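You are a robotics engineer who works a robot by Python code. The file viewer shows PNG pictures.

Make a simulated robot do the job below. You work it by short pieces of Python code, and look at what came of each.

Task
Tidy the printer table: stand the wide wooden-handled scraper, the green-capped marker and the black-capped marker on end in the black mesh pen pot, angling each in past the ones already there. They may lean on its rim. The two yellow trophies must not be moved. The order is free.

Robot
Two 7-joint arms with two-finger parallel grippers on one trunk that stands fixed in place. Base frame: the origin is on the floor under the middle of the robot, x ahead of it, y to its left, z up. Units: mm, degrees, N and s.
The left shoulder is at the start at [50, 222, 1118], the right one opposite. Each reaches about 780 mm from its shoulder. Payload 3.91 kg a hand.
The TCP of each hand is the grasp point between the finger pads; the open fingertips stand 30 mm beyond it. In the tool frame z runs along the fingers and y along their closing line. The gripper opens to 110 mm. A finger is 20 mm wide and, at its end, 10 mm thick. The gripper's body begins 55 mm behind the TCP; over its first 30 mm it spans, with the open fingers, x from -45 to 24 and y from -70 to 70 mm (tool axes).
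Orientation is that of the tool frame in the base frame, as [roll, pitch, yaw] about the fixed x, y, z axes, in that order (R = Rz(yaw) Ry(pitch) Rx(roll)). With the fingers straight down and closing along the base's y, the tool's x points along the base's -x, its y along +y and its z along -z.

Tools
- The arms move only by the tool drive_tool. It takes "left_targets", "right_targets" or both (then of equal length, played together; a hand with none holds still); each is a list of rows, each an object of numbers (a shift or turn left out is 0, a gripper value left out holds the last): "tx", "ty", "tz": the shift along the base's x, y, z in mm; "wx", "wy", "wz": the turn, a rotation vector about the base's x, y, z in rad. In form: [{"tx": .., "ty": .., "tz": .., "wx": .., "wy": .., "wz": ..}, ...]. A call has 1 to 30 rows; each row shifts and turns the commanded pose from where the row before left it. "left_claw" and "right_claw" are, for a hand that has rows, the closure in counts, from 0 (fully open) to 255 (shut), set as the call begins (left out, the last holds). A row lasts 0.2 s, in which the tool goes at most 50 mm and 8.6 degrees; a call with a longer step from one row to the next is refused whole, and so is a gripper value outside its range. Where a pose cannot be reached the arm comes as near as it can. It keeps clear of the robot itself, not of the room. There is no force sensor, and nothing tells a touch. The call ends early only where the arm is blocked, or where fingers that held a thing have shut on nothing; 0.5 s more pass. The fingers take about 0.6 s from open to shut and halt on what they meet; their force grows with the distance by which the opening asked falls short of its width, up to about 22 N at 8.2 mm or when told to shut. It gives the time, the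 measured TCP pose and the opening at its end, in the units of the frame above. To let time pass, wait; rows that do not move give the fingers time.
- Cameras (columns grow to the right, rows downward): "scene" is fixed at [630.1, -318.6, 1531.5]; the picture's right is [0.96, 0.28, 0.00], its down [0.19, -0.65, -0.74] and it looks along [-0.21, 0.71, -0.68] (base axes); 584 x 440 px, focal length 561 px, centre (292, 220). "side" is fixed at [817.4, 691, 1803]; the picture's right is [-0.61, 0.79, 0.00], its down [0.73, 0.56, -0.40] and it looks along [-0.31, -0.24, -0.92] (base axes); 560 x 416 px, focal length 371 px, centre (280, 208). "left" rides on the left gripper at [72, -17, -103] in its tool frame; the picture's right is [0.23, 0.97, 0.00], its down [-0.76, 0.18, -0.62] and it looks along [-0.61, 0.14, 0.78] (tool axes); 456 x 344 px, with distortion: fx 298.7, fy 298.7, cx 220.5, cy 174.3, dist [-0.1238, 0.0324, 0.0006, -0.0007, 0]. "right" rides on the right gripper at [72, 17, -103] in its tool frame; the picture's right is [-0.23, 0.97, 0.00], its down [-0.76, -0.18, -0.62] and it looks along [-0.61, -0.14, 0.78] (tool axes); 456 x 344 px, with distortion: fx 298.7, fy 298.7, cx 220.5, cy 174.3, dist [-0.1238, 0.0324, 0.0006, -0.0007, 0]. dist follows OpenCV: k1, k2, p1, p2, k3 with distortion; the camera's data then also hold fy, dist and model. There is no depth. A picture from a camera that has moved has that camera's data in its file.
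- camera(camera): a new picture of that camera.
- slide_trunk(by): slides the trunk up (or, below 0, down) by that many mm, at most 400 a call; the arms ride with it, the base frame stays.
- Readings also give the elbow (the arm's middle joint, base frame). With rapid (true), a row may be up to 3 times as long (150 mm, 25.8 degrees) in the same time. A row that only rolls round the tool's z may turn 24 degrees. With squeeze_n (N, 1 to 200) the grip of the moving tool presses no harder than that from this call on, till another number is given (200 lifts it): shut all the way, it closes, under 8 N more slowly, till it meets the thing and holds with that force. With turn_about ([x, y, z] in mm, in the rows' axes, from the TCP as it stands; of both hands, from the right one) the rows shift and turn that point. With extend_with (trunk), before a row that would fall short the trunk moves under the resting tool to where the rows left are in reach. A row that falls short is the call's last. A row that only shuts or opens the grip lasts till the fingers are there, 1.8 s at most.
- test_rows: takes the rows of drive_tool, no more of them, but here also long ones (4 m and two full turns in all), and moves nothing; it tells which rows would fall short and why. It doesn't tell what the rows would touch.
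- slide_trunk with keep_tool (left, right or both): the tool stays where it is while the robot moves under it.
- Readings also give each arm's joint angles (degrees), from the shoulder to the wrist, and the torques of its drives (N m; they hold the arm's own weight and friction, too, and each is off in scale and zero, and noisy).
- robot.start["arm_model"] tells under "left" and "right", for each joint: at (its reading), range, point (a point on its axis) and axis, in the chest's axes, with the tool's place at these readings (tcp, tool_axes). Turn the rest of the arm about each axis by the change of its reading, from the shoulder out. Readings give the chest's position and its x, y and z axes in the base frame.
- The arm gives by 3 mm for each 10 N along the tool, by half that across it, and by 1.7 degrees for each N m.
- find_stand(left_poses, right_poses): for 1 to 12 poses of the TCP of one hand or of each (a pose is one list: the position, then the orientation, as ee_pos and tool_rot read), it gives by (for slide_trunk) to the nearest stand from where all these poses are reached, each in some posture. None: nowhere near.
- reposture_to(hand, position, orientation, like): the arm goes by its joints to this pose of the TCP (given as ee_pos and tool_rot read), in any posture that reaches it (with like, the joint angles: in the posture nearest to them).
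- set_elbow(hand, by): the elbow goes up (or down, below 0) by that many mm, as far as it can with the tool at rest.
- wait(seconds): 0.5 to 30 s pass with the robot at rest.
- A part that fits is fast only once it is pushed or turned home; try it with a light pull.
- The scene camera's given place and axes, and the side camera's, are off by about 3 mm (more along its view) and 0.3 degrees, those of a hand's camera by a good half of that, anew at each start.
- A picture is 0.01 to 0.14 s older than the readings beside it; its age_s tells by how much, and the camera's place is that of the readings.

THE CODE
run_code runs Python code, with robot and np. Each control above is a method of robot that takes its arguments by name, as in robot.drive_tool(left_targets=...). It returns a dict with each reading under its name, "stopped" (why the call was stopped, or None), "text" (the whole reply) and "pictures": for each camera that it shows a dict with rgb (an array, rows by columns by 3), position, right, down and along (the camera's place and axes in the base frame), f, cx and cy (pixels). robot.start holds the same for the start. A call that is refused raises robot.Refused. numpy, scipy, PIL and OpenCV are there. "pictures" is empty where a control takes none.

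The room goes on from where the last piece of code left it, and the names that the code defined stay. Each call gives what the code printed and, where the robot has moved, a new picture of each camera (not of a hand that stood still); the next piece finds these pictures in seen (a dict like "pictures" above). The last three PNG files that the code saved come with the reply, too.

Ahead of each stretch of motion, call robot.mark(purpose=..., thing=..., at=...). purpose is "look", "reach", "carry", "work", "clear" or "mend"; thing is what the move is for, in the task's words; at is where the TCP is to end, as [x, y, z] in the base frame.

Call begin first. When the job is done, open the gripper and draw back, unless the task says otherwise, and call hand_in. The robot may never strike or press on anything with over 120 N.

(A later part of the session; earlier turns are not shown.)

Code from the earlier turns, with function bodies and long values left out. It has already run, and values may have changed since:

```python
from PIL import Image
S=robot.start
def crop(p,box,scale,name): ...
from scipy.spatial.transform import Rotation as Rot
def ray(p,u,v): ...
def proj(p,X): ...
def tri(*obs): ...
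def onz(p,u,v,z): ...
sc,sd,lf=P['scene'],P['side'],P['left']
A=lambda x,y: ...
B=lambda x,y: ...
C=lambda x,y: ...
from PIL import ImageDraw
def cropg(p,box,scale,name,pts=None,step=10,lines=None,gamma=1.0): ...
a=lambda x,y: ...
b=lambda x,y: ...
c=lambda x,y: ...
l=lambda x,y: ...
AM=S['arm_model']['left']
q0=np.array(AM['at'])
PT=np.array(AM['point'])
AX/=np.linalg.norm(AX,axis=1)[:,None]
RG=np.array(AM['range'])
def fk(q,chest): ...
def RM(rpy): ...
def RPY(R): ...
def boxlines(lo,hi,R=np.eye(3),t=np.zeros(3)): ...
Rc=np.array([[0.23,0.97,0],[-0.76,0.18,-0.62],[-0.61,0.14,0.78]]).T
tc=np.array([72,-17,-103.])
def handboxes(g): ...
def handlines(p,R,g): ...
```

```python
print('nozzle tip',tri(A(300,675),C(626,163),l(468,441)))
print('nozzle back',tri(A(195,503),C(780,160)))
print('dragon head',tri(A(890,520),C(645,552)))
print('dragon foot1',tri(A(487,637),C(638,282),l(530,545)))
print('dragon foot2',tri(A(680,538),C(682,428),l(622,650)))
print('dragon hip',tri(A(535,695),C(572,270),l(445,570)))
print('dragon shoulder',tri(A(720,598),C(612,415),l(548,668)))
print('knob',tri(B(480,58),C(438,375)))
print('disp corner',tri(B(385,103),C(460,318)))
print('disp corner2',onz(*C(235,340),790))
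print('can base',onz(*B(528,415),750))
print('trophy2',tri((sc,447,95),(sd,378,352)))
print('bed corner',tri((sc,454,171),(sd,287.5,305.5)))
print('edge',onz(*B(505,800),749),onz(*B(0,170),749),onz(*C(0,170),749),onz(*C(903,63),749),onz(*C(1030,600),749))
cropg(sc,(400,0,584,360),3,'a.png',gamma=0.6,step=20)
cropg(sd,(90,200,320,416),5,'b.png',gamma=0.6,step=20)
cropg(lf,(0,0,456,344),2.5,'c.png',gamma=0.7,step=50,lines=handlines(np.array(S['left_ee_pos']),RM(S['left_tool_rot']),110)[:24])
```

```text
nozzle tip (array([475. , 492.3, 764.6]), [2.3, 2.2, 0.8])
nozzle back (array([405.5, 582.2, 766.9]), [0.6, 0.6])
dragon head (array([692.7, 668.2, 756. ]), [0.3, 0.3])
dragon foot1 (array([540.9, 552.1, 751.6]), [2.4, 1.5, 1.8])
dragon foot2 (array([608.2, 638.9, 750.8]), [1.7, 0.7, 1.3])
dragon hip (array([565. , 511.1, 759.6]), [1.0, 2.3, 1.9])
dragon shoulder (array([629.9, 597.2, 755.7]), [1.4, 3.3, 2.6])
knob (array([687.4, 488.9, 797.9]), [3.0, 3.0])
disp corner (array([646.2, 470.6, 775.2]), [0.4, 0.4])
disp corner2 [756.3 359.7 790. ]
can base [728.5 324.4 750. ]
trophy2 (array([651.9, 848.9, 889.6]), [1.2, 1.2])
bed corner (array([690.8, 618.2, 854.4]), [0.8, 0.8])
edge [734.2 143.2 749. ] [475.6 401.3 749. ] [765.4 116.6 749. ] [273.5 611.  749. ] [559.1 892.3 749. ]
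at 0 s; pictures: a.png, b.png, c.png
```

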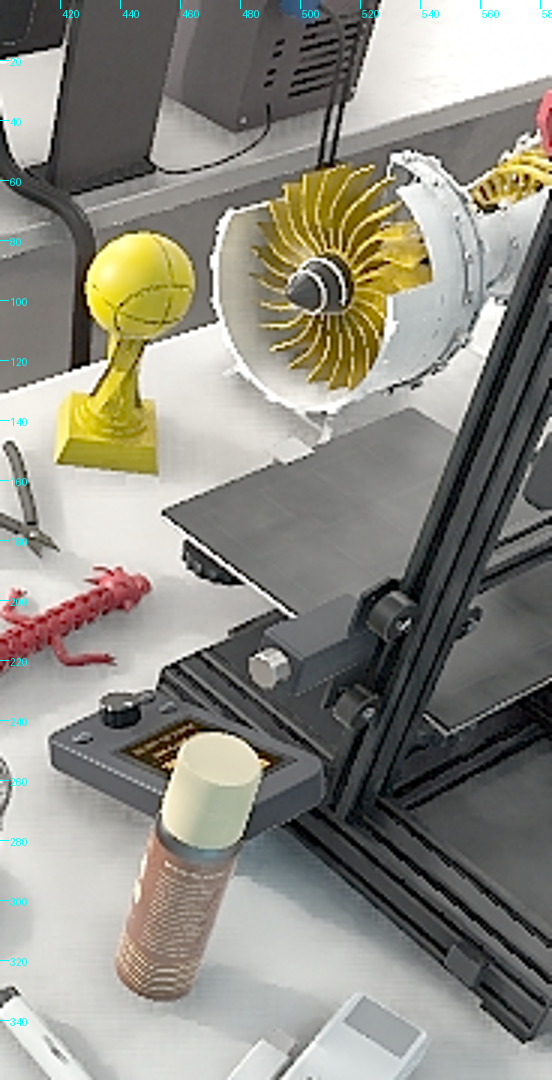

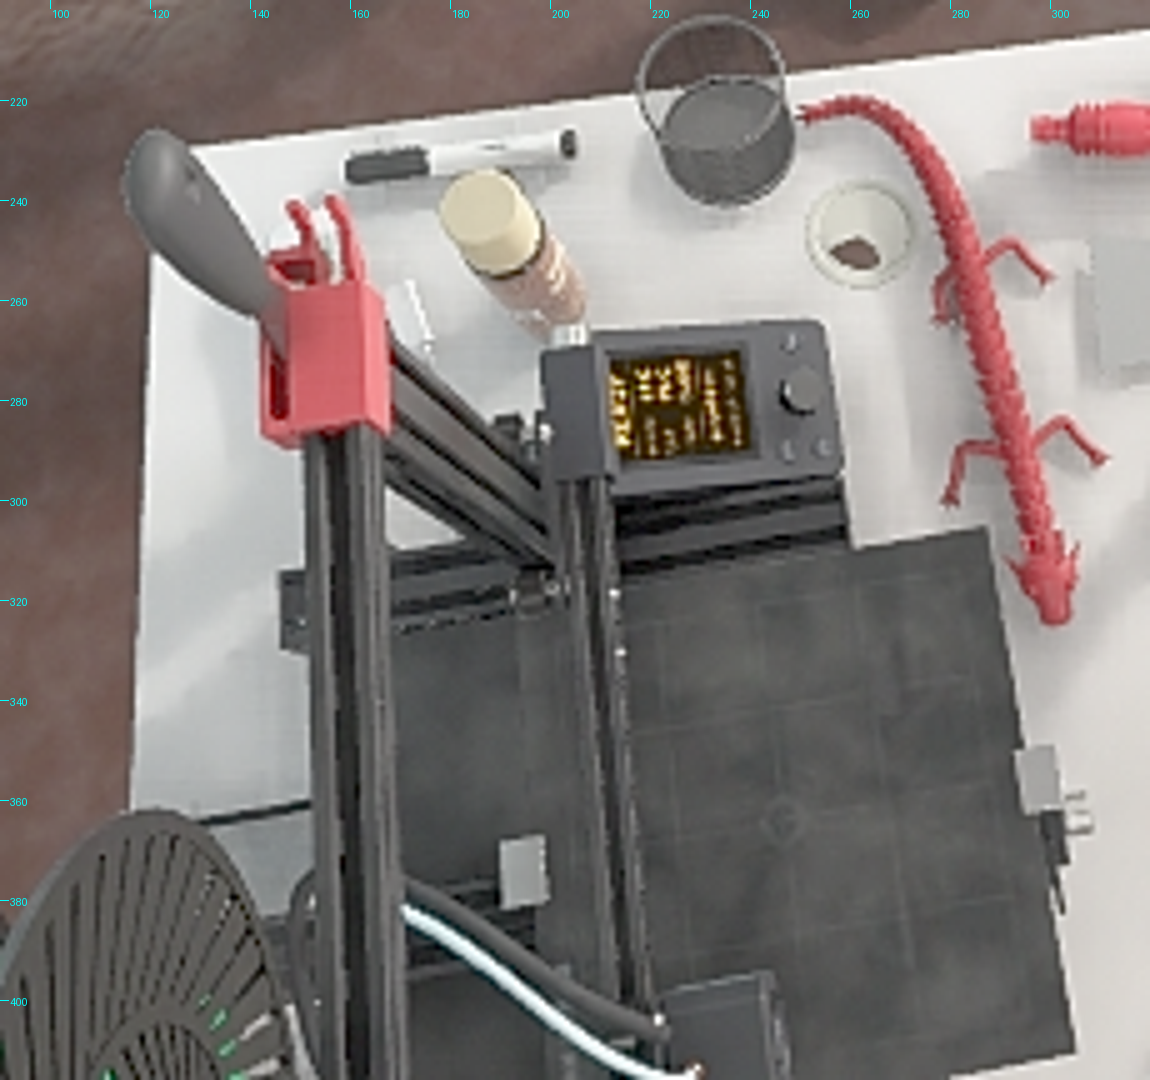

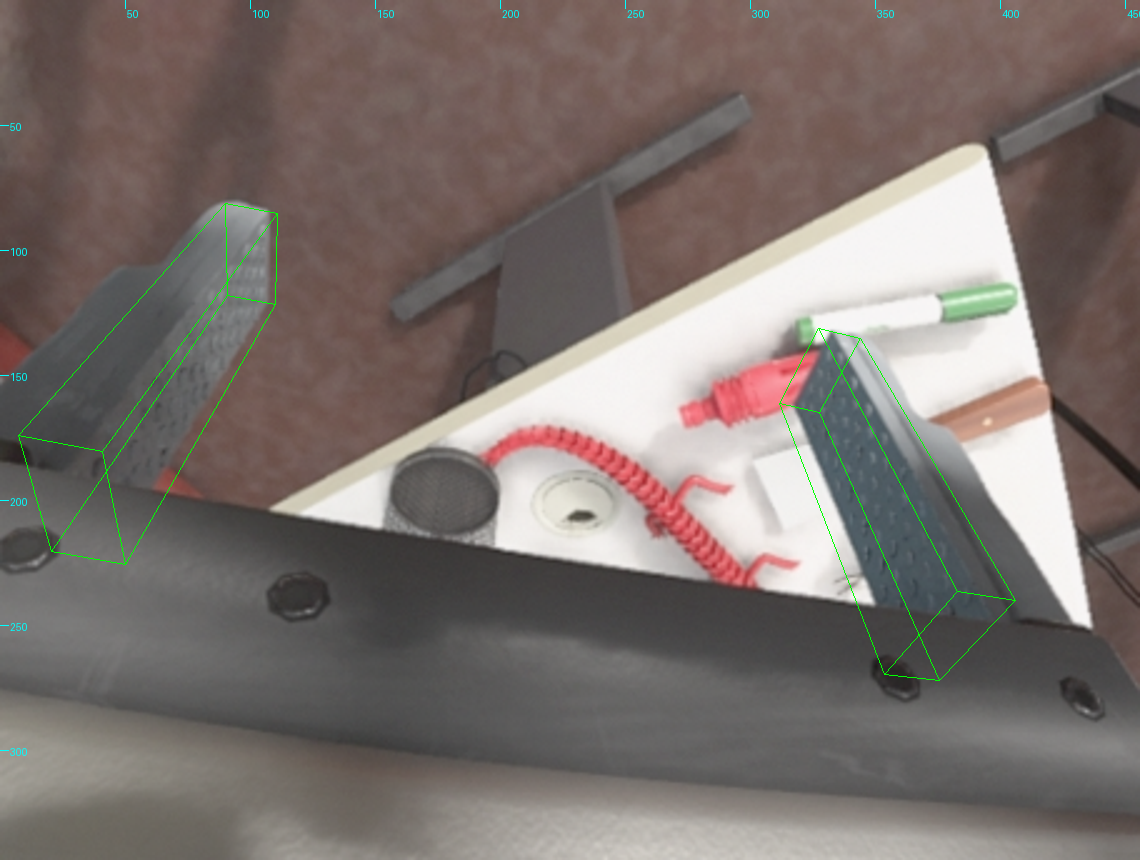

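```python
ZT=749.
Z=np.array([0,0,1.])
def surf(lo,hi,st=4):
    g=[np.linspace(lo[i],hi[i],max(2,int((hi[i]-lo[i])/st)+1)) for i in range(3)]
    G=np.stack(np.meshgrid(*g,indexing='ij'),-1).reshape(-1,3)
    m=(np.isclose(G,lo)|np.isclose(G,hi)).any(1);return G[m]
def cyl(r,z0,z1,st=6):
    th=np.linspace(0,2*np.pi,36,endpoint=False)
    return np.concatenate([np.stack([r*np.cos(th),r*np.sin(th),z+0*th],1) for z in np.linspace(z0,z1,int(abs(z1-z0)/st)+2)])
_H={}
def handpts(g):
    if g in _H: return _H[g]
    f=np.concatenate([surf((-10,g/2,5),(10,g/2+10,30),2.5),surf((-11,g/2,-55),(11,g/2+16,5))]);f=np.concatenate([f,f*[1,-1,1]])
    _H[g]={'fing':f,'body':surf((-24,-57,-100),(24,57,-55),5),'block':surf((-45,-15,-95),(-24,15,-55)),
     'cam':np.concatenate([surf((-13,-13,-27),(13,13,0))@Rc.T+tc,surf((35,-24,-142),(85,-8,-112))]),'wrist':cyl(39,-100,-225)}
    return _H[g]
def sd_caps(X,a,b,r):
    a=np.array(a,float);b=np.array(b,float);t=np.clip((X-a)@(b-a)/((b-a)@(b-a)+1e-9),0,1)
    return np.linalg.norm(X-a-t[:,None]*(b-a),axis=1)-r
def sd_cyl(X,c,r,z0,z1):
    dr=np.linalg.norm(X[:,:2]-c,axis=1)-r;dz=np.maximum(z0-X[:,2],X[:,2]-z1)
    return np.minimum(np.maximum(dr,dz),0)+np.hypot(np.maximum(dr,0),np.maximum(dz,0))
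POT=np.array([590.,349.]);RIM=844.;TRO=np.array([531.,689.]);CAN=np.array([729.,329.])
def sd_pot(X):
    dr=np.abs(np.linalg.norm(X[:,:2]-POT,axis=1)-39.6);dz=np.maximum(X[:,2]-(RIM-2),0)
    return np.hypot(dr,dz)-2
ENV={'table':lambda X:np.maximum(X[:,2]-ZT,-((X[:,:2]-[475.6,401.3])@[0.707,0.707])),
 'trophy':lambda X:np.min([sd_caps(X,[*TRO,898],[*TRO,898],34),sd_cyl(X,TRO,32,ZT,ZT+20),sd_cyl(X,TRO,24,ZT,ZT+35),sd_cyl(X,TRO,19,ZT,ZT+95),sd_cyl(X,TRO,23,ZT+90,ZT+115),sd_cyl(X,TRO,27,ZT+108,ZT+135)],0),
 'pot':sd_pot,'can':lambda X:sd_cyl(X,CAN,24,ZT,919),
 'nozzle':lambda X:np.minimum(sd_caps(X,(412,574,765),(430,550,765),13),sd_caps(X,(430,550,765),(455,518,765),18)),
 'dragon':lambda X:np.min([sd_caps(X,(690,665,757),(565,511,757),14),sd_caps(X,(565,511,757),(535,440,755),12),sd_caps(X,(565,511,757),(541,545,757),8)],0),
 'disp':lambda X:sd_caps(X,(680,478,770),(770,390,770),38),'bed':lambda X:sd_caps(X,(691,618,850),(850,460,850),6)}
def clear(p,R,g,env=None,extra=None,lim=30):
    out={}
    parts=dict(handpts(g)); 
    if extra: parts.update(extra)
    for pn,X in parts.items():
        W=X@R.T+p
        for en,f in (env or ENV).items():
            dd=f(W).min()
            if dd<lim: out[pn+'-'+en]=round(float(dd),1)
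    return out
def hdir(a): return np.array([np.cos(np.radians(a)),np.sin(np.radians(a)),0])
def rv(ax,deg): return Rot.from_rotvec(np.array(ax,float)*np.radians(deg)).as_matrix()
def handR(xaz,tilt):
    # tool x has azimuth xaz; tilt>0: wrist leans away from the camera side (camera on top)
    x=hdir(xaz);z=-Z;y=np.cross(z,x);R=np.stack([x,y,z],1)
    return R@rv([0,1,0],tilt)
SH=np.array([50.9,222.7])
def wdist(p,R): w=p-190*R[:,2];return round(float(np.linalg.norm(w[:2]-SH)),1),round(float(w[2]))
HE=np.array([405.5,734,0]);SAZ=-48.8
for th in(45,50,55):
  for psi,phi in((8,4),(12,0),(12,4),(16,0),(20,0),(0,15)):
    g=40
    R=handR(SAZ+180-psi,th);R=rv(hdir(SAZ-psi),phi)@R
    G=HE+hdir(SAZ)*84
    p=G-R@[-10,0,30];p[2]+=ZT+1.5-(handpts(g)['fing']@R.T+p)[:,2].min()
    print(th,psi,phi,p.round(),wdist(p,R),clear(p,R,g))
```

```text
45 8 4 [467. 658. 781.] (577.0, 915) {'fing-table': 1.5, 'fing-trophy': 3.8, 'body-trophy': -1.1}
45 12 0 [468. 658. 779.] (578.0, 913) {'fing-table': 1.5, 'fing-trophy': 2.1, 'body-trophy': 2.1}
45 12 4 [466. 657. 781.] (566.7, 915) {'fing-table': 1.5, 'fing-trophy': 4.6, 'body-trophy': 3.1, 'body-nozzle': 28.9}
45 16 0 [467. 658. 779.] (567.7, 913) {'fing-table': 1.5, 'fing-trophy': 3.6, 'body-trophy': 5.8}
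45 20 0 [466. 658. 779.] (557.5, 913) {'fing-table': 1.5, 'fing-trophy': 4.9, 'body-trophy': 9.5, 'body-nozzle': 29.7}
45 0 15 [465. 655. 786.] (567.4, 915) {'fing-table': 1.5, 'fing-trophy': 13.2, 'body-trophy': 5.4, 'body-nozzle': 26.0}
50 8 4 [468. 656. 779.] (578.1, 901) {'fing-table': 1.5, 'fing-trophy': 2.4, 'body-trophy': 4.1, 'body-nozzle': 25.3}
50 12 0 [469. 656. 777.] (577.2, 900) {'fing-table': 1.5, 'fing-trophy': 2.2, 'body-trophy': 9.2, 'body-nozzle': 26.3, 'block-table': 29.3}
50 12 4 [467. 655. 779.] (566.8, 901) {'fing-table': 1.5, 'fing-trophy': 3.6, 'body-trophy': 8.5, 'body-nozzle': 23.1}
50 16 0 [468. 656. 777.] (565.9, 900) {'fing-table': 1.5, 'fing-trophy': 3.4, 'body-trophy': 12.8, 'body-nozzle': 25.0, 'block-table': 29.3}
50 20 0 [467. 655. 777.] (554.7, 900) {'fing-table': 1.5, 'fing-trophy': 5.0, 'body-trophy': 16.9, 'body-nozzle': 23.9, 'block-table': 29.3}
50 0 15 [466. 654. 784.] (572.9, 902) {'fing-table': 1.5, 'fing-trophy': 12.0, 'body-trophy': 8.1, 'body-nozzle': 24.1}
55 8 4 [470. 654. 778.] (579.5, 887) {'fing-table': 1.5, 'fing-trophy': 1.8, 'body-trophy': 10.8, 'body-nozzle': 21.1, 'block-table': 22.6}
55 12 0 [470. 654. 776.] (576.7, 885) {'fing-table': 1.5, 'fing-trophy': 2.1, 'body-trophy': 15.4, 'body-nozzle': 20.9, 'block-table': 21.6}
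55 12 4 [468. 653. 778.] (567.3, 887) {'fing-table': 1.5, 'fing-trophy': 3.3, 'body-trophy': 15.1, 'body-nozzle': 17.9, 'block-table': 22.6}
55 16 0 [469. 654. 776.] (564.5, 885) {'fing-table': 1.5, 'fing-trophy': 3.6, 'body-trophy': 20.2, 'body-nozzle': 18.9, 'block-table': 21.6}
55 20 0 [468. 653. 776.] (552.5, 885) {'fing-table': 1.5, 'fing-trophy': 5.3, 'body-trophy': 24.4, 'body-nozzle': 17.8, 'block-table': 21.6}
55 0 15 [468. 652. 783.] (578.9, 888) {'fing-table': 1.5, 'fing-trophy': 11.1, 'body-trophy': 11.4, 'body-nozzle': 23.0, 'block-table': 24.8}
at 0 s; pictures: none, as the robot has not moved
```

```python
def pose6(p,R): return [float(v) for v in p]+[float(v) for v in RPY(R)]
def scr_pose(th,psi,phi,s0,g=36):
    R=handR(SAZ+180-psi,th);R=rv(hdir(SAZ-psi),phi)@R
    G=HE+hdir(SAZ)*s0
    p=G-R@[-10,0,30];p[2]+=ZT+1.5-(handpts(g)['fing']@R.T+p)[:,2].min();return p,R
for psi in (8,10,12,14,16):
    p,R=scr_pose(55,psi,0,82);r=robot.find_stand(left_poses=[pose6(p,R)]);print(psi,wdist(p,R),r['text'])
BB=np.array([649,279,ZT+8.5]);BC=np.array([744.5,183.5,ZT+9.5]);BAZ=np.degrees(np.arctan2(*(BC-BB)[1::-1]));print(BAZ)
def mk_pose(G,az,lean,roll,camtop,g=28,cl=1.5):
    # az: azimuth toward the marker's upper end; hand leans toward it; roll about az axis
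    R=handR(az,-lean) if camtop else handR(az+180,lean)
    R=rv(hdir(az),roll)@R
    p=G-R@[0,0,30];t=((handpts(g)['fing']@R.T+p)[:,2].min()-ZT-cl)/-R[2,2]
    return p+t*R[:,2],R,t
for s in (25,35):
  for lean,roll in((10,8),(14,5),(17,3),(20,0)):
    for ct in (0,1):
        p,R,t=mk_pose(BB+hdir(BAZ)*s,BAZ+180,lean,-roll,ct)
        print(s,lean,roll,ct,round(t,1),wdist(p,R),clear(p,R,28,lim=25))
```

```text
8 (588.5, 885) by: None
10 (582.4, 885) by: None
12 (576.3, 885) by: None
14 (570.2, 885) by: None
16 (564.2, 885) by: None
-45.0
25 10 8 0 2.0 (569.6, 970) {'fing-table': 1.5, 'body-can': 23.1, 'block-pot': 14.2}
25 10 8 1 2.0 (569.6, 970) {'fing-table': 1.5, 'body-can': 23.1, 'cam-pot': 17.0}
25 14 5 0 2.6 (569.1, 968) {'fing-table': 1.5, 'body-can': 18.5, 'block-pot': 7.2}
25 14 5 1 2.6 (569.1, 968) {'fing-table': 1.5, 'body-can': 18.5, 'cam-pot': 10.3}
25 17 3 0 3.0 (568.3, 965) {'fing-table': 1.5, 'body-pot': 22.7, 'body-can': 15.5, 'block-pot': 1.8, 'wrist-pot': 23.8}
25 17 3 1 3.0 (568.3, 965) {'fing-table': 1.5, 'body-pot': 22.7, 'body-can': 15.5, 'cam-pot': 5.3, 'wrist-pot': 23.8}
25 20 0 0 3.8 (570.8, 961) {'fing-table': 1.5, 'body-pot': 17.2, 'body-can': 11.0, 'block-pot': -1.9, 'wrist-pot': 18.9}
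25 20 0 1 3.8 (570.8, 961) {'fing-table': 1.5, 'body-pot': 17.2, 'body-can': 11.0, 'cam-pot': 0.3, 'wrist-pot': 18.9}
35 10 8 0 2.0 (576.2, 970) {'fing-table': 1.5, 'body-can': 22.9, 'block-pot': 24.1}
35 10 8 1 2.0 (576.2, 970) {'fing-table': 1.5, 'body-can': 22.9, 'cam-pot': 17.5}
35 14 5 0 2.6 (575.4, 968) {'fing-table': 1.5, 'body-can': 18.3, 'block-pot': 16.8}
35 14 5 1 2.6 (575.4, 968) {'fing-table': 1.5, 'body-can': 18.3, 'cam-pot': 10.4}
35 17 3 0 3.0 (574.4, 965) {'fing-table': 1.5, 'body-can': 15.3, 'block-pot': 11.3}
35 17 3 1 3.0 (574.4, 965) {'fing-table': 1.5, 'body-can': 15.3, 'cam-pot': 5.2}
35 20 0 0 3.8 (576.7, 961) {'fing-table': 1.5, 'body-can': 10.9, 'block-pot': 5.5, 'wrist-pot': 20.0}
35 20 0 1 3.8 (576.7, 961) {'fing-table': 1.5, 'body-can': 10.9, 'cam-pot': 0.8, 'wrist-pot': 20.0}
at 0 s; pictures: scene, side
```

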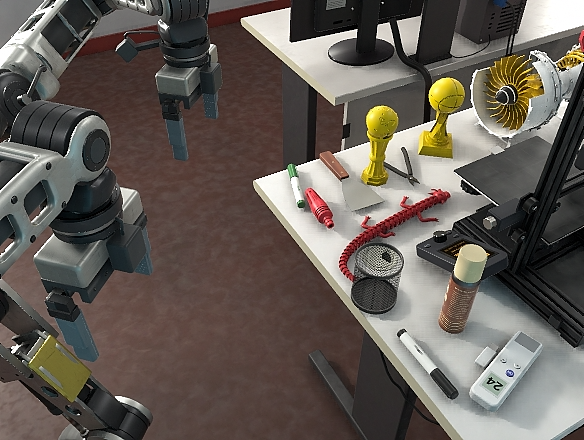

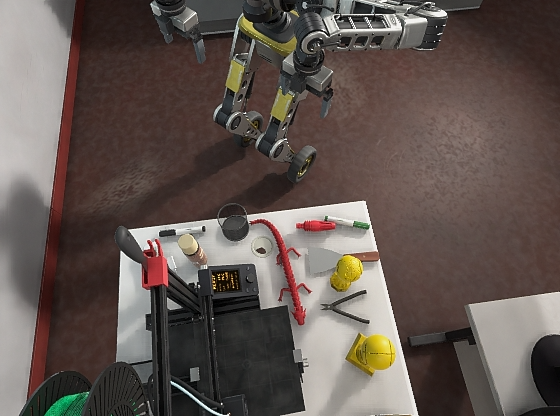

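```python
import time
R=handR(180,0)
for zz in (930,780,700):
  for dist in (500,540,560,570,580,590):
    p=np.array([*(SH+dist*hdir(30)[:2]),zz]);t0=time.time();print(zz,dist,robot.find_stand(left_poses=[pose6(p,R)])['text'],round(time.time()-t0,1))
def row(p0,R0,p1,R1):
    w=Rot.from_matrix(R1@R0.T).as_rotvec();d=p1-p0
    return dict(tx=float(d[0]),ty=float(d[1]),tz=float(d[2]),wx=float(w[0]),wy=float(w[1]),wz=float(w[2]))
p0=np.array(S['left_ee_pos']);R0=RM(S['left_tool_rot'])
p,R=scr_pose(55,14,0,82)
print(robot.test_rows(left_targets=[row(p0,R0,p+[0,0,200],R)])['text'])
print(robot.test_rows(left_targets=[row(p0,R0,p,R)])['text'])
```

```text
930 500 by: 0.0 0.1
930 540 by: 0.0 0.1
930 560 by: None 0.1
930 570 by: None 0.1
930 580 by: None 0.1
930 590 by: None 0.1
780 500 by: -100.0 0.1
780 540 by: -100.0 0.1
780 560 by: None 0.1
780 570 by: None 0.1
780 580 by: None 0.1
780 590 by: None 0.1
700 500 by: -200.0 0.1
700 540 by: -200.0 0.1
700 560 by: None 0.1
700 570 by: None 0.1
700 580 by: None 0.1
700 590 by: None 0.1
left hand would fall short: row 1 (row 1: joint 1, 2 at its end (1 is at the shoulder); short by 24.0 mm and 5.0 degrees; another posture of the arm reaches the last pose; with extend_with the robot looks for a place from which the rows are in reach)
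left hand would fall short: row 1 (row 1: joint 1, 2 at its end (1 is at the shoulder); short by 136.0 mm and 24.0 degrees; the last pose is in reach with the trunk moved by -100.0 mm; with extend_with the robot looks for a place from which the rows are in reach)
at 0 s; pictures: scene, side
```

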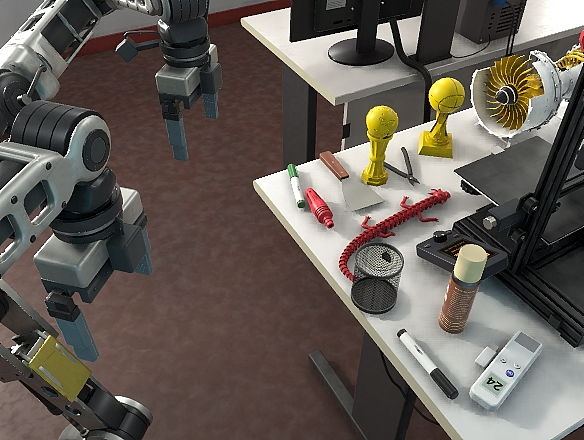

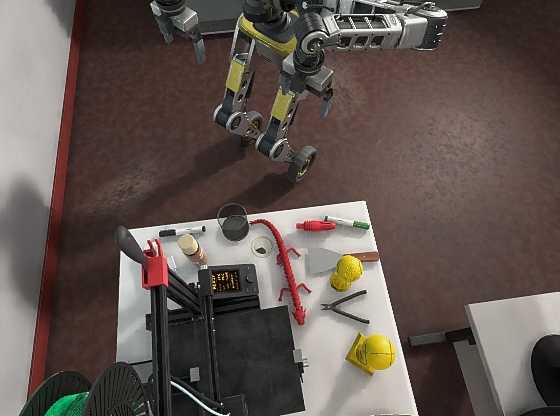

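```python
from scipy.optimize import least_squares
def ik(p,R,chest,qi,w=0.02,qn=None):
    qn=qi if qn is None else qn
    def f(q):
        pp,RR,_=fk(q,chest);return np.r_[pp-p,200*Rot.from_matrix(RR@R.T).as_rotvec(),w*(q-qn)]
    r=least_squares(f,np.clip(qi,RG[:,0]+1,RG[:,1]-1),bounds=(RG[:,0],RG[:,1]))
    return r.x,np.linalg.norm(r.fun[:6])
CH=np.array(S['chest position'])+[0,0,-190]
PSI=13
pg,Rg=scr_pose(55,PSI,0,82)
nn=hdir(SAZ+90)
ppre=pg+[0,0,90]+55*hdir(SAZ-PSI)-25*nn
print(pg,ppre,wdist(pg,Rg),wdist(ppre,Rg),clear(ppre,Rg,110,lim=80))
GC=np.array([342,667,ZT+9.5]);GB=np.array([401,544,ZT+8.5]);GAZ=np.degrees(np.arctan2(*(GC-GB)[1::-1]))
pb,Rb,_=mk_pose(BB+hdir(BAZ)*35,BAZ+180,15,-3,0)
pgr,Rgr,t=mk_pose(GC-hdir(GAZ)*28,GAZ,12,0,0);print(t,wdist(pgr,Rgr),clear(pgr,Rgr,28))
def tipat(X,R): return np.array(X,float)-R@[0,0,27],R
seq=[('pre',ppre,Rg),('grasp',pg,Rg),('pre',ppre,Rg),('pothi',*tipat([*POT,ZT+190],handR(215,-30))),('pot',*tipat([*POT,ZT+85],handR(215,-25))),
 ('black',pb,Rb),('pothi',*tipat([*POT,ZT+215],handR(215,-70))),('pot',*tipat([*POT,ZT+110],handR(215,-70))),('green',pgr,Rgr),('pothi',*tipat([*POT,ZT+215],handR(215,-70)))]
for qi in ([80,45,-60,45,120,-80,-60],[90,45,-90,45,150,-80,-60],[90,45,90,45,-30,-80,-60],[80,45,60,45,30,-80,-60],[60,30,0,45,60,-80,-60],[80,45,60,45,120,-80,-60]):
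    q=np.array(qi,float);print()
    for nm,p,R in seq:
        q,e=ik(p,R,CH,q);print(nm,q.round(),round(e,1),fk(q,CH)[2][3].round())
```

```text
[468.41482364 655.69928067 775.89881353] [475.59474299 590.76035431 865.89881353] (573.3, 885) (549.1, 975) {'fing-trophy': 15.7, 'fing-nozzle': 62.6, 'body-trophy': 67.2}
6.053159142220083 (539.9, 968) {'fing-table': 1.5}

pre [ 105.   47. -112.   48.   53. -111.  -73.] 0.0 [262. 428. 975.]
grasp [  91.   45. -111.   31.   55.  -94.  -75.] 0.0 [273. 422. 926.]
pre [ 105.   47. -111.   48.   53. -111.  -73.] 0.0 [262. 429. 975.]
pothi [ 105.   42.  -75.   72.   65. -103.   57.] 0.0 [276. 408. 993.]
pot [ 94.  46. -76.  78.  66. -96.  62.] 0.0 [270. 424. 947.]
black [ 89.  18. -65.  25.  75. -86. 141.] 0.0 [340. 296. 929.]
pothi [108.  53. -92. 105.  34. -92.  81.] 0.0 [238. 448. 987.]
pot [ 97.  55. -98. 109.  23. -88.  93.] 0.0 [239. 454. 948.]
green [ 96.  84. -87.  53.  97. -98.  86.] 0.0 [100. 517. 933.]
pothi [111.  53. -96. 105.  35. -90.  82.] 0.0 [235. 447. 996.]

pre [ 117.   40. -147.   48.   81. -100.  -68.] 0.0 [ 268.  405. 1020.]
grasp [ 100.   41. -145.   31.   83.  -87.  -72.] 0.0 [284. 408. 951.]
pre [ 117.   40. -147.   48.   81. -100.  -68.] 0.0 [ 268.  405. 1020.]
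pothi [ 134.   38. -125.   72.   97.  -81.   61.] 0.0 [ 236.  393. 1088.]
pot [ 125.   41. -128.   78.   95.  -73.   66.] 0.0 [ 249.  407. 1052.]
black [  99.   18. -115.   25.  121.  -75.  139.] 0.0 [338. 296. 965.]
pothi [ 146.   38. -144.  105.   54.  -70.  103.] 0.0 [ 200.  397. 1118.]
pot [ 133.   38. -147.  109.   40.  -72.  119.] 0.0 [ 238.  398. 1080.]
green [ 134.   83. -134.   53.  107.  -94.   85.] 0.0 [ 99. 516. 954.]
pothi [ 136.   46. -129.  105.   47.  -78.   96.] 0.0 [ 212.  425. 1076.]

pre [  73.   14.   31.   48.  -84.  -99. -117.] 0.0 [330. 304. 861.]
grasp [  70.   23.   35.   31.  -80.  -88. -104.] 0.0 [311. 349. 853.]
pre [  73.   14.   31.   48.  -84.  -99. -117.] 0.0 [330. 304. 861.]
pothi [  91.  -20.   48.   72.  -69. -101.  -10.] 0.0 [336. 136. 944.]
pot [ 80. -22.  52.  78. -66. -96. -11.] 0.0 [330. 125. 890.]
black [ 90.  -6.  70.  26. -60. -89. 117.] 0.1 [349. 213. 932.]
pothi [ 55.   4.  -1. 105. -29. -94.  13.] 0.0 [306. 241. 774.]
pot [ 38.   4.  -1. 109. -30. -83.  20.] 0.0 [248. 241. 704.]
green [  82.   34.   70.   53.  -62. -115.   34.] 0.0 [285. 406. 900.]
pothi [ 55.  -4.   5. 105. -35. -90.   7.] 0.0 [307. 205. 775.]

pre [  70.   31.  -10.   48.  -40. -115. -108.] 0.0 [298. 374. 857.]
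grasp [ 67.  34.  -7.  31. -37. -98. -98.] 0.0 [287. 387. 850.]
pre [  70.   31.  -10.   48.  -40. -115. -108.] 0.0 [298. 374. 857.]
pothi [  81.   -6.   22.   72.  -43. -115.    0.] 0.0 [347. 198. 900.]
pot [  68.   -8.   26.   78.  -41. -111.    1.] 0.0 [332. 189. 834.]
black [ 85.  -3.  47.  26. -37. -93. 120.] 0.1 [349. 222. 917.]
pothi [  58.   20.  -15.  105.  -15. -101.   29.] 0.0 [299. 319. 793.]
pot [ 40.  22. -15. 109. -18. -91.  38.] 0.0 [245. 328. 727.]
green [  42.   71.    1.   53.   62. -115.   83.] 0.0 [131. 504. 867.]
pothi [  73.   43.  -44.  105.   11. -102.   56.] 0.0 [273. 415. 873.]

pre [  97.   48.  -94.   48.   40. -115.  -77.] 0.1 [262. 432. 953.]
grasp [ 86.  46. -94.  31.  41. -97. -78.] 0.0 [271. 424. 912.]
pre [  97.   48.  -94.   48.   40. -115.  -77.] 0.0 [262. 432. 953.]
pothi [  90.   35.  -45.   72.   43. -115.   49.] 0.0 [303. 382. 939.]
pot [  76.   39.  -44.   78.   45. -109.   53.] 0.0 [289. 398. 883.]
black [ 83.  13. -33.  25.  44. -92. 137.] 0.0 [343. 280. 910.]
pothi [ 88.  50. -66. 105.  23. -98.  69.] 0.0 [255. 440. 929.]
pot [ 76.  53. -72. 109.  15. -92.  81.] 0.0 [240. 450. 888.]
green [  72.   83.  -58.   53.   92. -101.   86.] 0.0 [103. 516. 922.]
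pothi [ 95.  52. -75. 105.  27. -96.  74.] 0.0 [249. 445. 951.]

pre [113.   8. 133.  48. 164. -72. -86.] 0.0 [ 326.  279. 1029.]
grasp [ 98.  21. 137.  31. 164. -70. -84.] 0.0 [323. 342. 951.]
pre [113.   8. 134.  48. 162. -72. -85.] 0.0 [ 325.  280. 1030.]
pothi [138. -23. 147.  83. 164. -29.  52.] 114.4 [ 249.  116. 1123.]
pot [129. -23. 147.  90. 164. -12.  59.] 111.1 [ 278.  116. 1089.]
black [110. -23. 147.  70. 164.  -6. 172.] 177.1 [ 318.  116. 1007.]
pothi [149. -23. 147. 102. 132.   8.  84.] 35.8 [ 210.  116. 1156.]
pot [137. -23. 147. 107. 164.  20.  58.] 43.5 [ 254.  116. 1119.]
green [158.  54. 147.  64. 164. -66.  66.] 19.9 [ 129.  470. 1074.]
pothi [149. -23. 147. 102. 133.   8.  84.] 35.8 [ 210.  116. 1156.]
at 0 s; pictures: none, as the robot has not moved
```

```python
Rpre=handR(SAZ+180-PSI,50)
ppre=pg+[0,0,95]+65*hdir(SAZ-PSI)-50*nn
print(ppre,wdist(ppre,Rpre),clear(ppre,Rpre,110,lim=80))
qpre,e=ik(ppre,Rpre,CH,np.array([108,45,-115,55,60,-105,-72.]));print(qpre.round(1),e)
CH0=np.array(S['chest position'])
for t in np.linspace(0,1,9):
    p,R,pp=fk(q0+(qpre-q0)*t,CH0);print(p.round(),R[:,2].round(2),pp[3].round(),pp[5].round())
print(robot.test_rows(left_targets=[row(p0,R0,ppre+[0,0,190],Rpre)])['text'])
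print(robot.test_rows(left_targets=[row(p0,R0,ppre+[0,0,100],Rpre)])['text'])
print(robot.test_rows(left_targets=[row(p0,R0,ppre,Rpre)])['text'])
```

```text
[461.50987792 565.48008328 870.89881353] (525.2, 993) {'fing-trophy': 44.8, 'fing-nozzle': 64.9}
[ 111.    51.1 -115.5   59.1   61.  -114.2  -66.6] 0.0026955604656408003
[ 281.  356. 1055.] [-0. -0. -1.] [  48.  514. 1181.] [ 281.  356. 1245.]
[ 309.  392. 1036.] [ 0.01 -0.06 -1.  ] [  55.  519. 1147.] [ 307.  403. 1226.]
[ 335.  420. 1008.] [-0.02 -0.09 -1.  ] [  74.  520. 1119.] [ 339.  436. 1197.]
[361. 439. 978.] [-0.07 -0.07 -1.  ] [ 101.  516. 1100.] [ 375.  453. 1167.]
[388. 454. 953.] [-0.14 -0.   -0.99] [ 134.  508. 1092.] [ 414.  454. 1141.]
[413. 471. 942.] [-0.21  0.13 -0.97] [ 169.  496. 1097.] [ 452.  447. 1126.]
[436. 495. 952.] [-0.26  0.3  -0.92] [ 201.  481. 1115.] [ 486.  438. 1126.]
[454. 528. 990.] [-0.31  0.5  -0.81] [ 226.  463. 1144.] [ 513.  434. 1144.]
[ 462.  565. 1061.] [-0.36  0.68 -0.64] [ 242.  443. 1181.] [ 530.  437. 1183.]
every row is in reach
every row is in reach
left hand would fall short: row 1 (row 1: joint 1, 2 at its end (1 is at the shoulder); short by 36.0 mm and 8.0 degrees; another posture of the arm reaches the last pose; with extend_with the robot looks for a place from which the rows are in reach)
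at 0 s; pictures: scene, side
```

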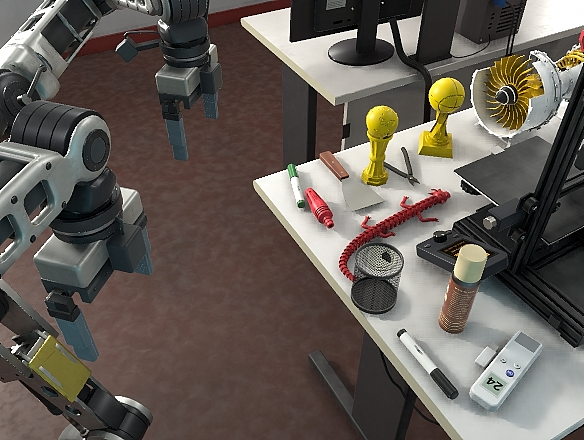

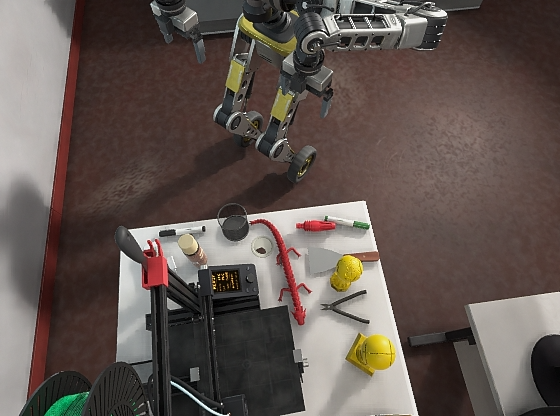

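```python
qpre,e=ik(ppre,Rpre,CH,np.array([116,47,-130,59,72,-108,-64.]));print(qpre.round(1),e)
robot.mark(purpose="reach",thing="wide wooden-handled scraper",at=[float(v) for v in pg.round()])
r=robot.reposture_to(hand="left",position=[float(v) for v in ppre+[0,0,190]],orientation=[float(v) for v in RPY(Rpre)],like=[float(v) for v in qpre])
print(r['text'])
```

```text
[ 117.9   48.2 -130.4   59.1   71.4 -109.2  -64.2] 0.0003648680045262615
time_s: 4.4
left_ee_pos: [462.3, 565.0, 1060.8]
left_tool_rot: [179.9, -49.8, 118.4]
left_finger_gap: 110.0
left_joint angles: [116.7, 48.6, -128.2, 58.8, 69.9, -109.8, -64.4]
left_joint torques: [11.9, -5.12, 3.97, -2.2, -0.75, -0.4, -0.05]
left_elbow: [243.0, 436.8, 1201.5]
right_ee_pos: [341.5, -0.3, 1074.1]
right_tool_rot: [-180.0, 0.0, 179.9]
right_finger_gap: 110.1
right_joint angles: [115.9, 16.2, -89.5, 103.5, -64.1, 91.5, -92.3]
right_joint torques: [10.97, 0.55, 4.93, -2.81, -0.07, -0.03, -0.01]
right_elbow: [312.4, -287.7, 1244.0]
trunk travel left (down, up): [-360.0, 122.0]
chest position: [0.9, 0.5, 1117.9]
chest axes: [[1.0, 0.0, 0.0], [0.0, 1.0, 0.0], [0.0, 0.0, 1.0]]
at 4 s; pictures: scene, left, side
```

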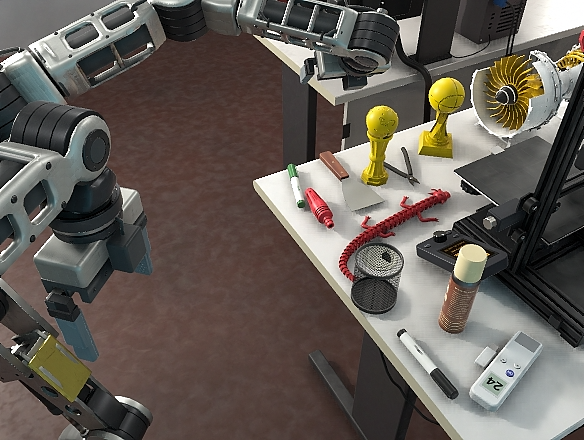

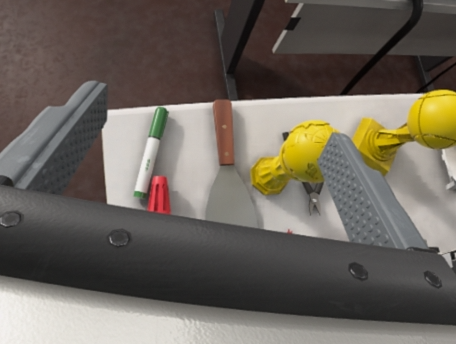

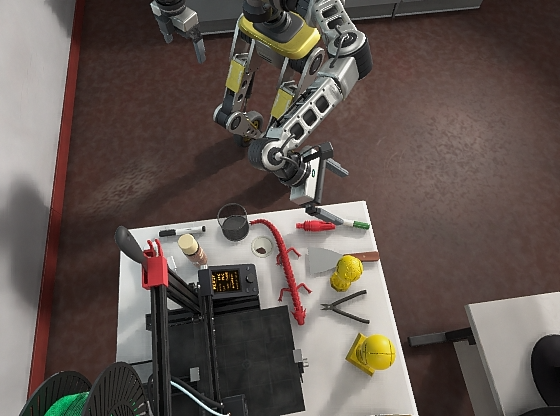

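```python
V={}
V[1]=dict(seen);V[1]['r']=r
r=robot.slide_trunk(by=-185)
print(r['text'])
```

```text
time_s: 7.3
left_ee_pos: [462.0, 565.5, 877.4]
left_tool_rot: [179.8, -49.8, 118.5]
left_finger_gap: 110.0
left_joint angles: [117.2, 48.4, -128.8, 58.6, 70.4, -109.6, -64.5]
left_joint torques: [12.12, -4.23, 4.01, -1.67, -0.75, -0.37, 0.06]
left_elbow: [241.5, 433.4, 1015.7]
right_ee_pos: [342.3, 0.3, 888.9]
right_tool_rot: [-180.0, 0.0, 179.9]
right_finger_gap: 110.1
right_joint angles: [115.8, 16.2, -89.1, 103.3, -64.0, 92.0, -92.3]
right_joint torques: [10.55, 0.41, 4.57, -2.77, -0.11, -0.13, 0.01]
right_elbow: [313.7, -285.3, 1060.0]
trunk travel left (down, up): [-175.0, 307.0]
chest position: [-0.0, -0.8, 932.8]
chest axes: [[1.0, 0.0, -0.0001], [0.0, 1.0, 0.0], [0.0001, 0.0, 1.0]]
at 7 s; pictures: scene, right, left, side
```

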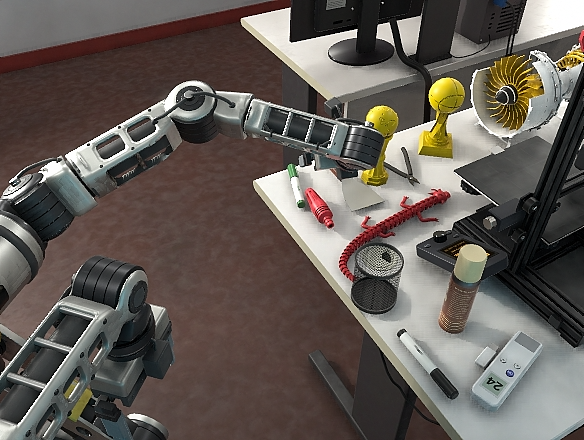

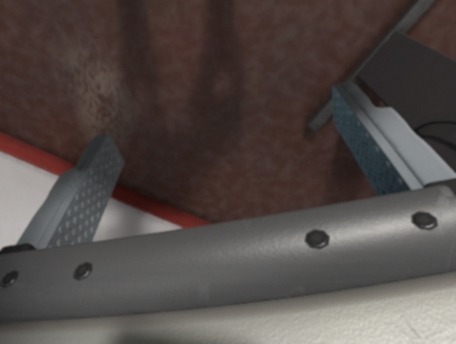

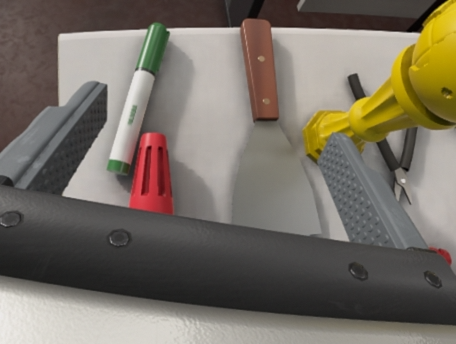

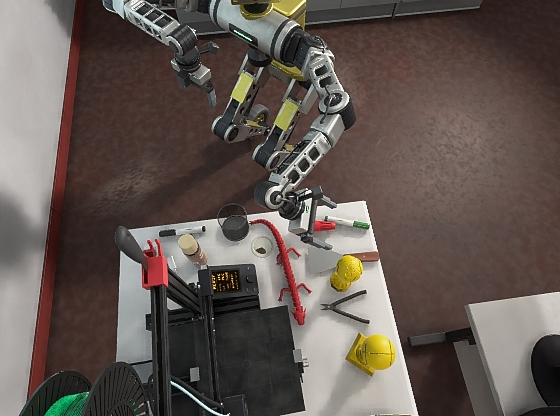

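```python
V[2]=dict(seen);V[2]['r']=r
L1=V[1]['left'];L2=V[2]['left']
cropg(L1,(95,90,335,230),5,'a.png',step=20)
cropg(L2,(210,5,430,215),5,'b.png',step=20)
cropg(L2,(45,10,205,200),6,'c.png',step=20)
```

```text
at 7 s; pictures: a.png, b.png, c.png
```

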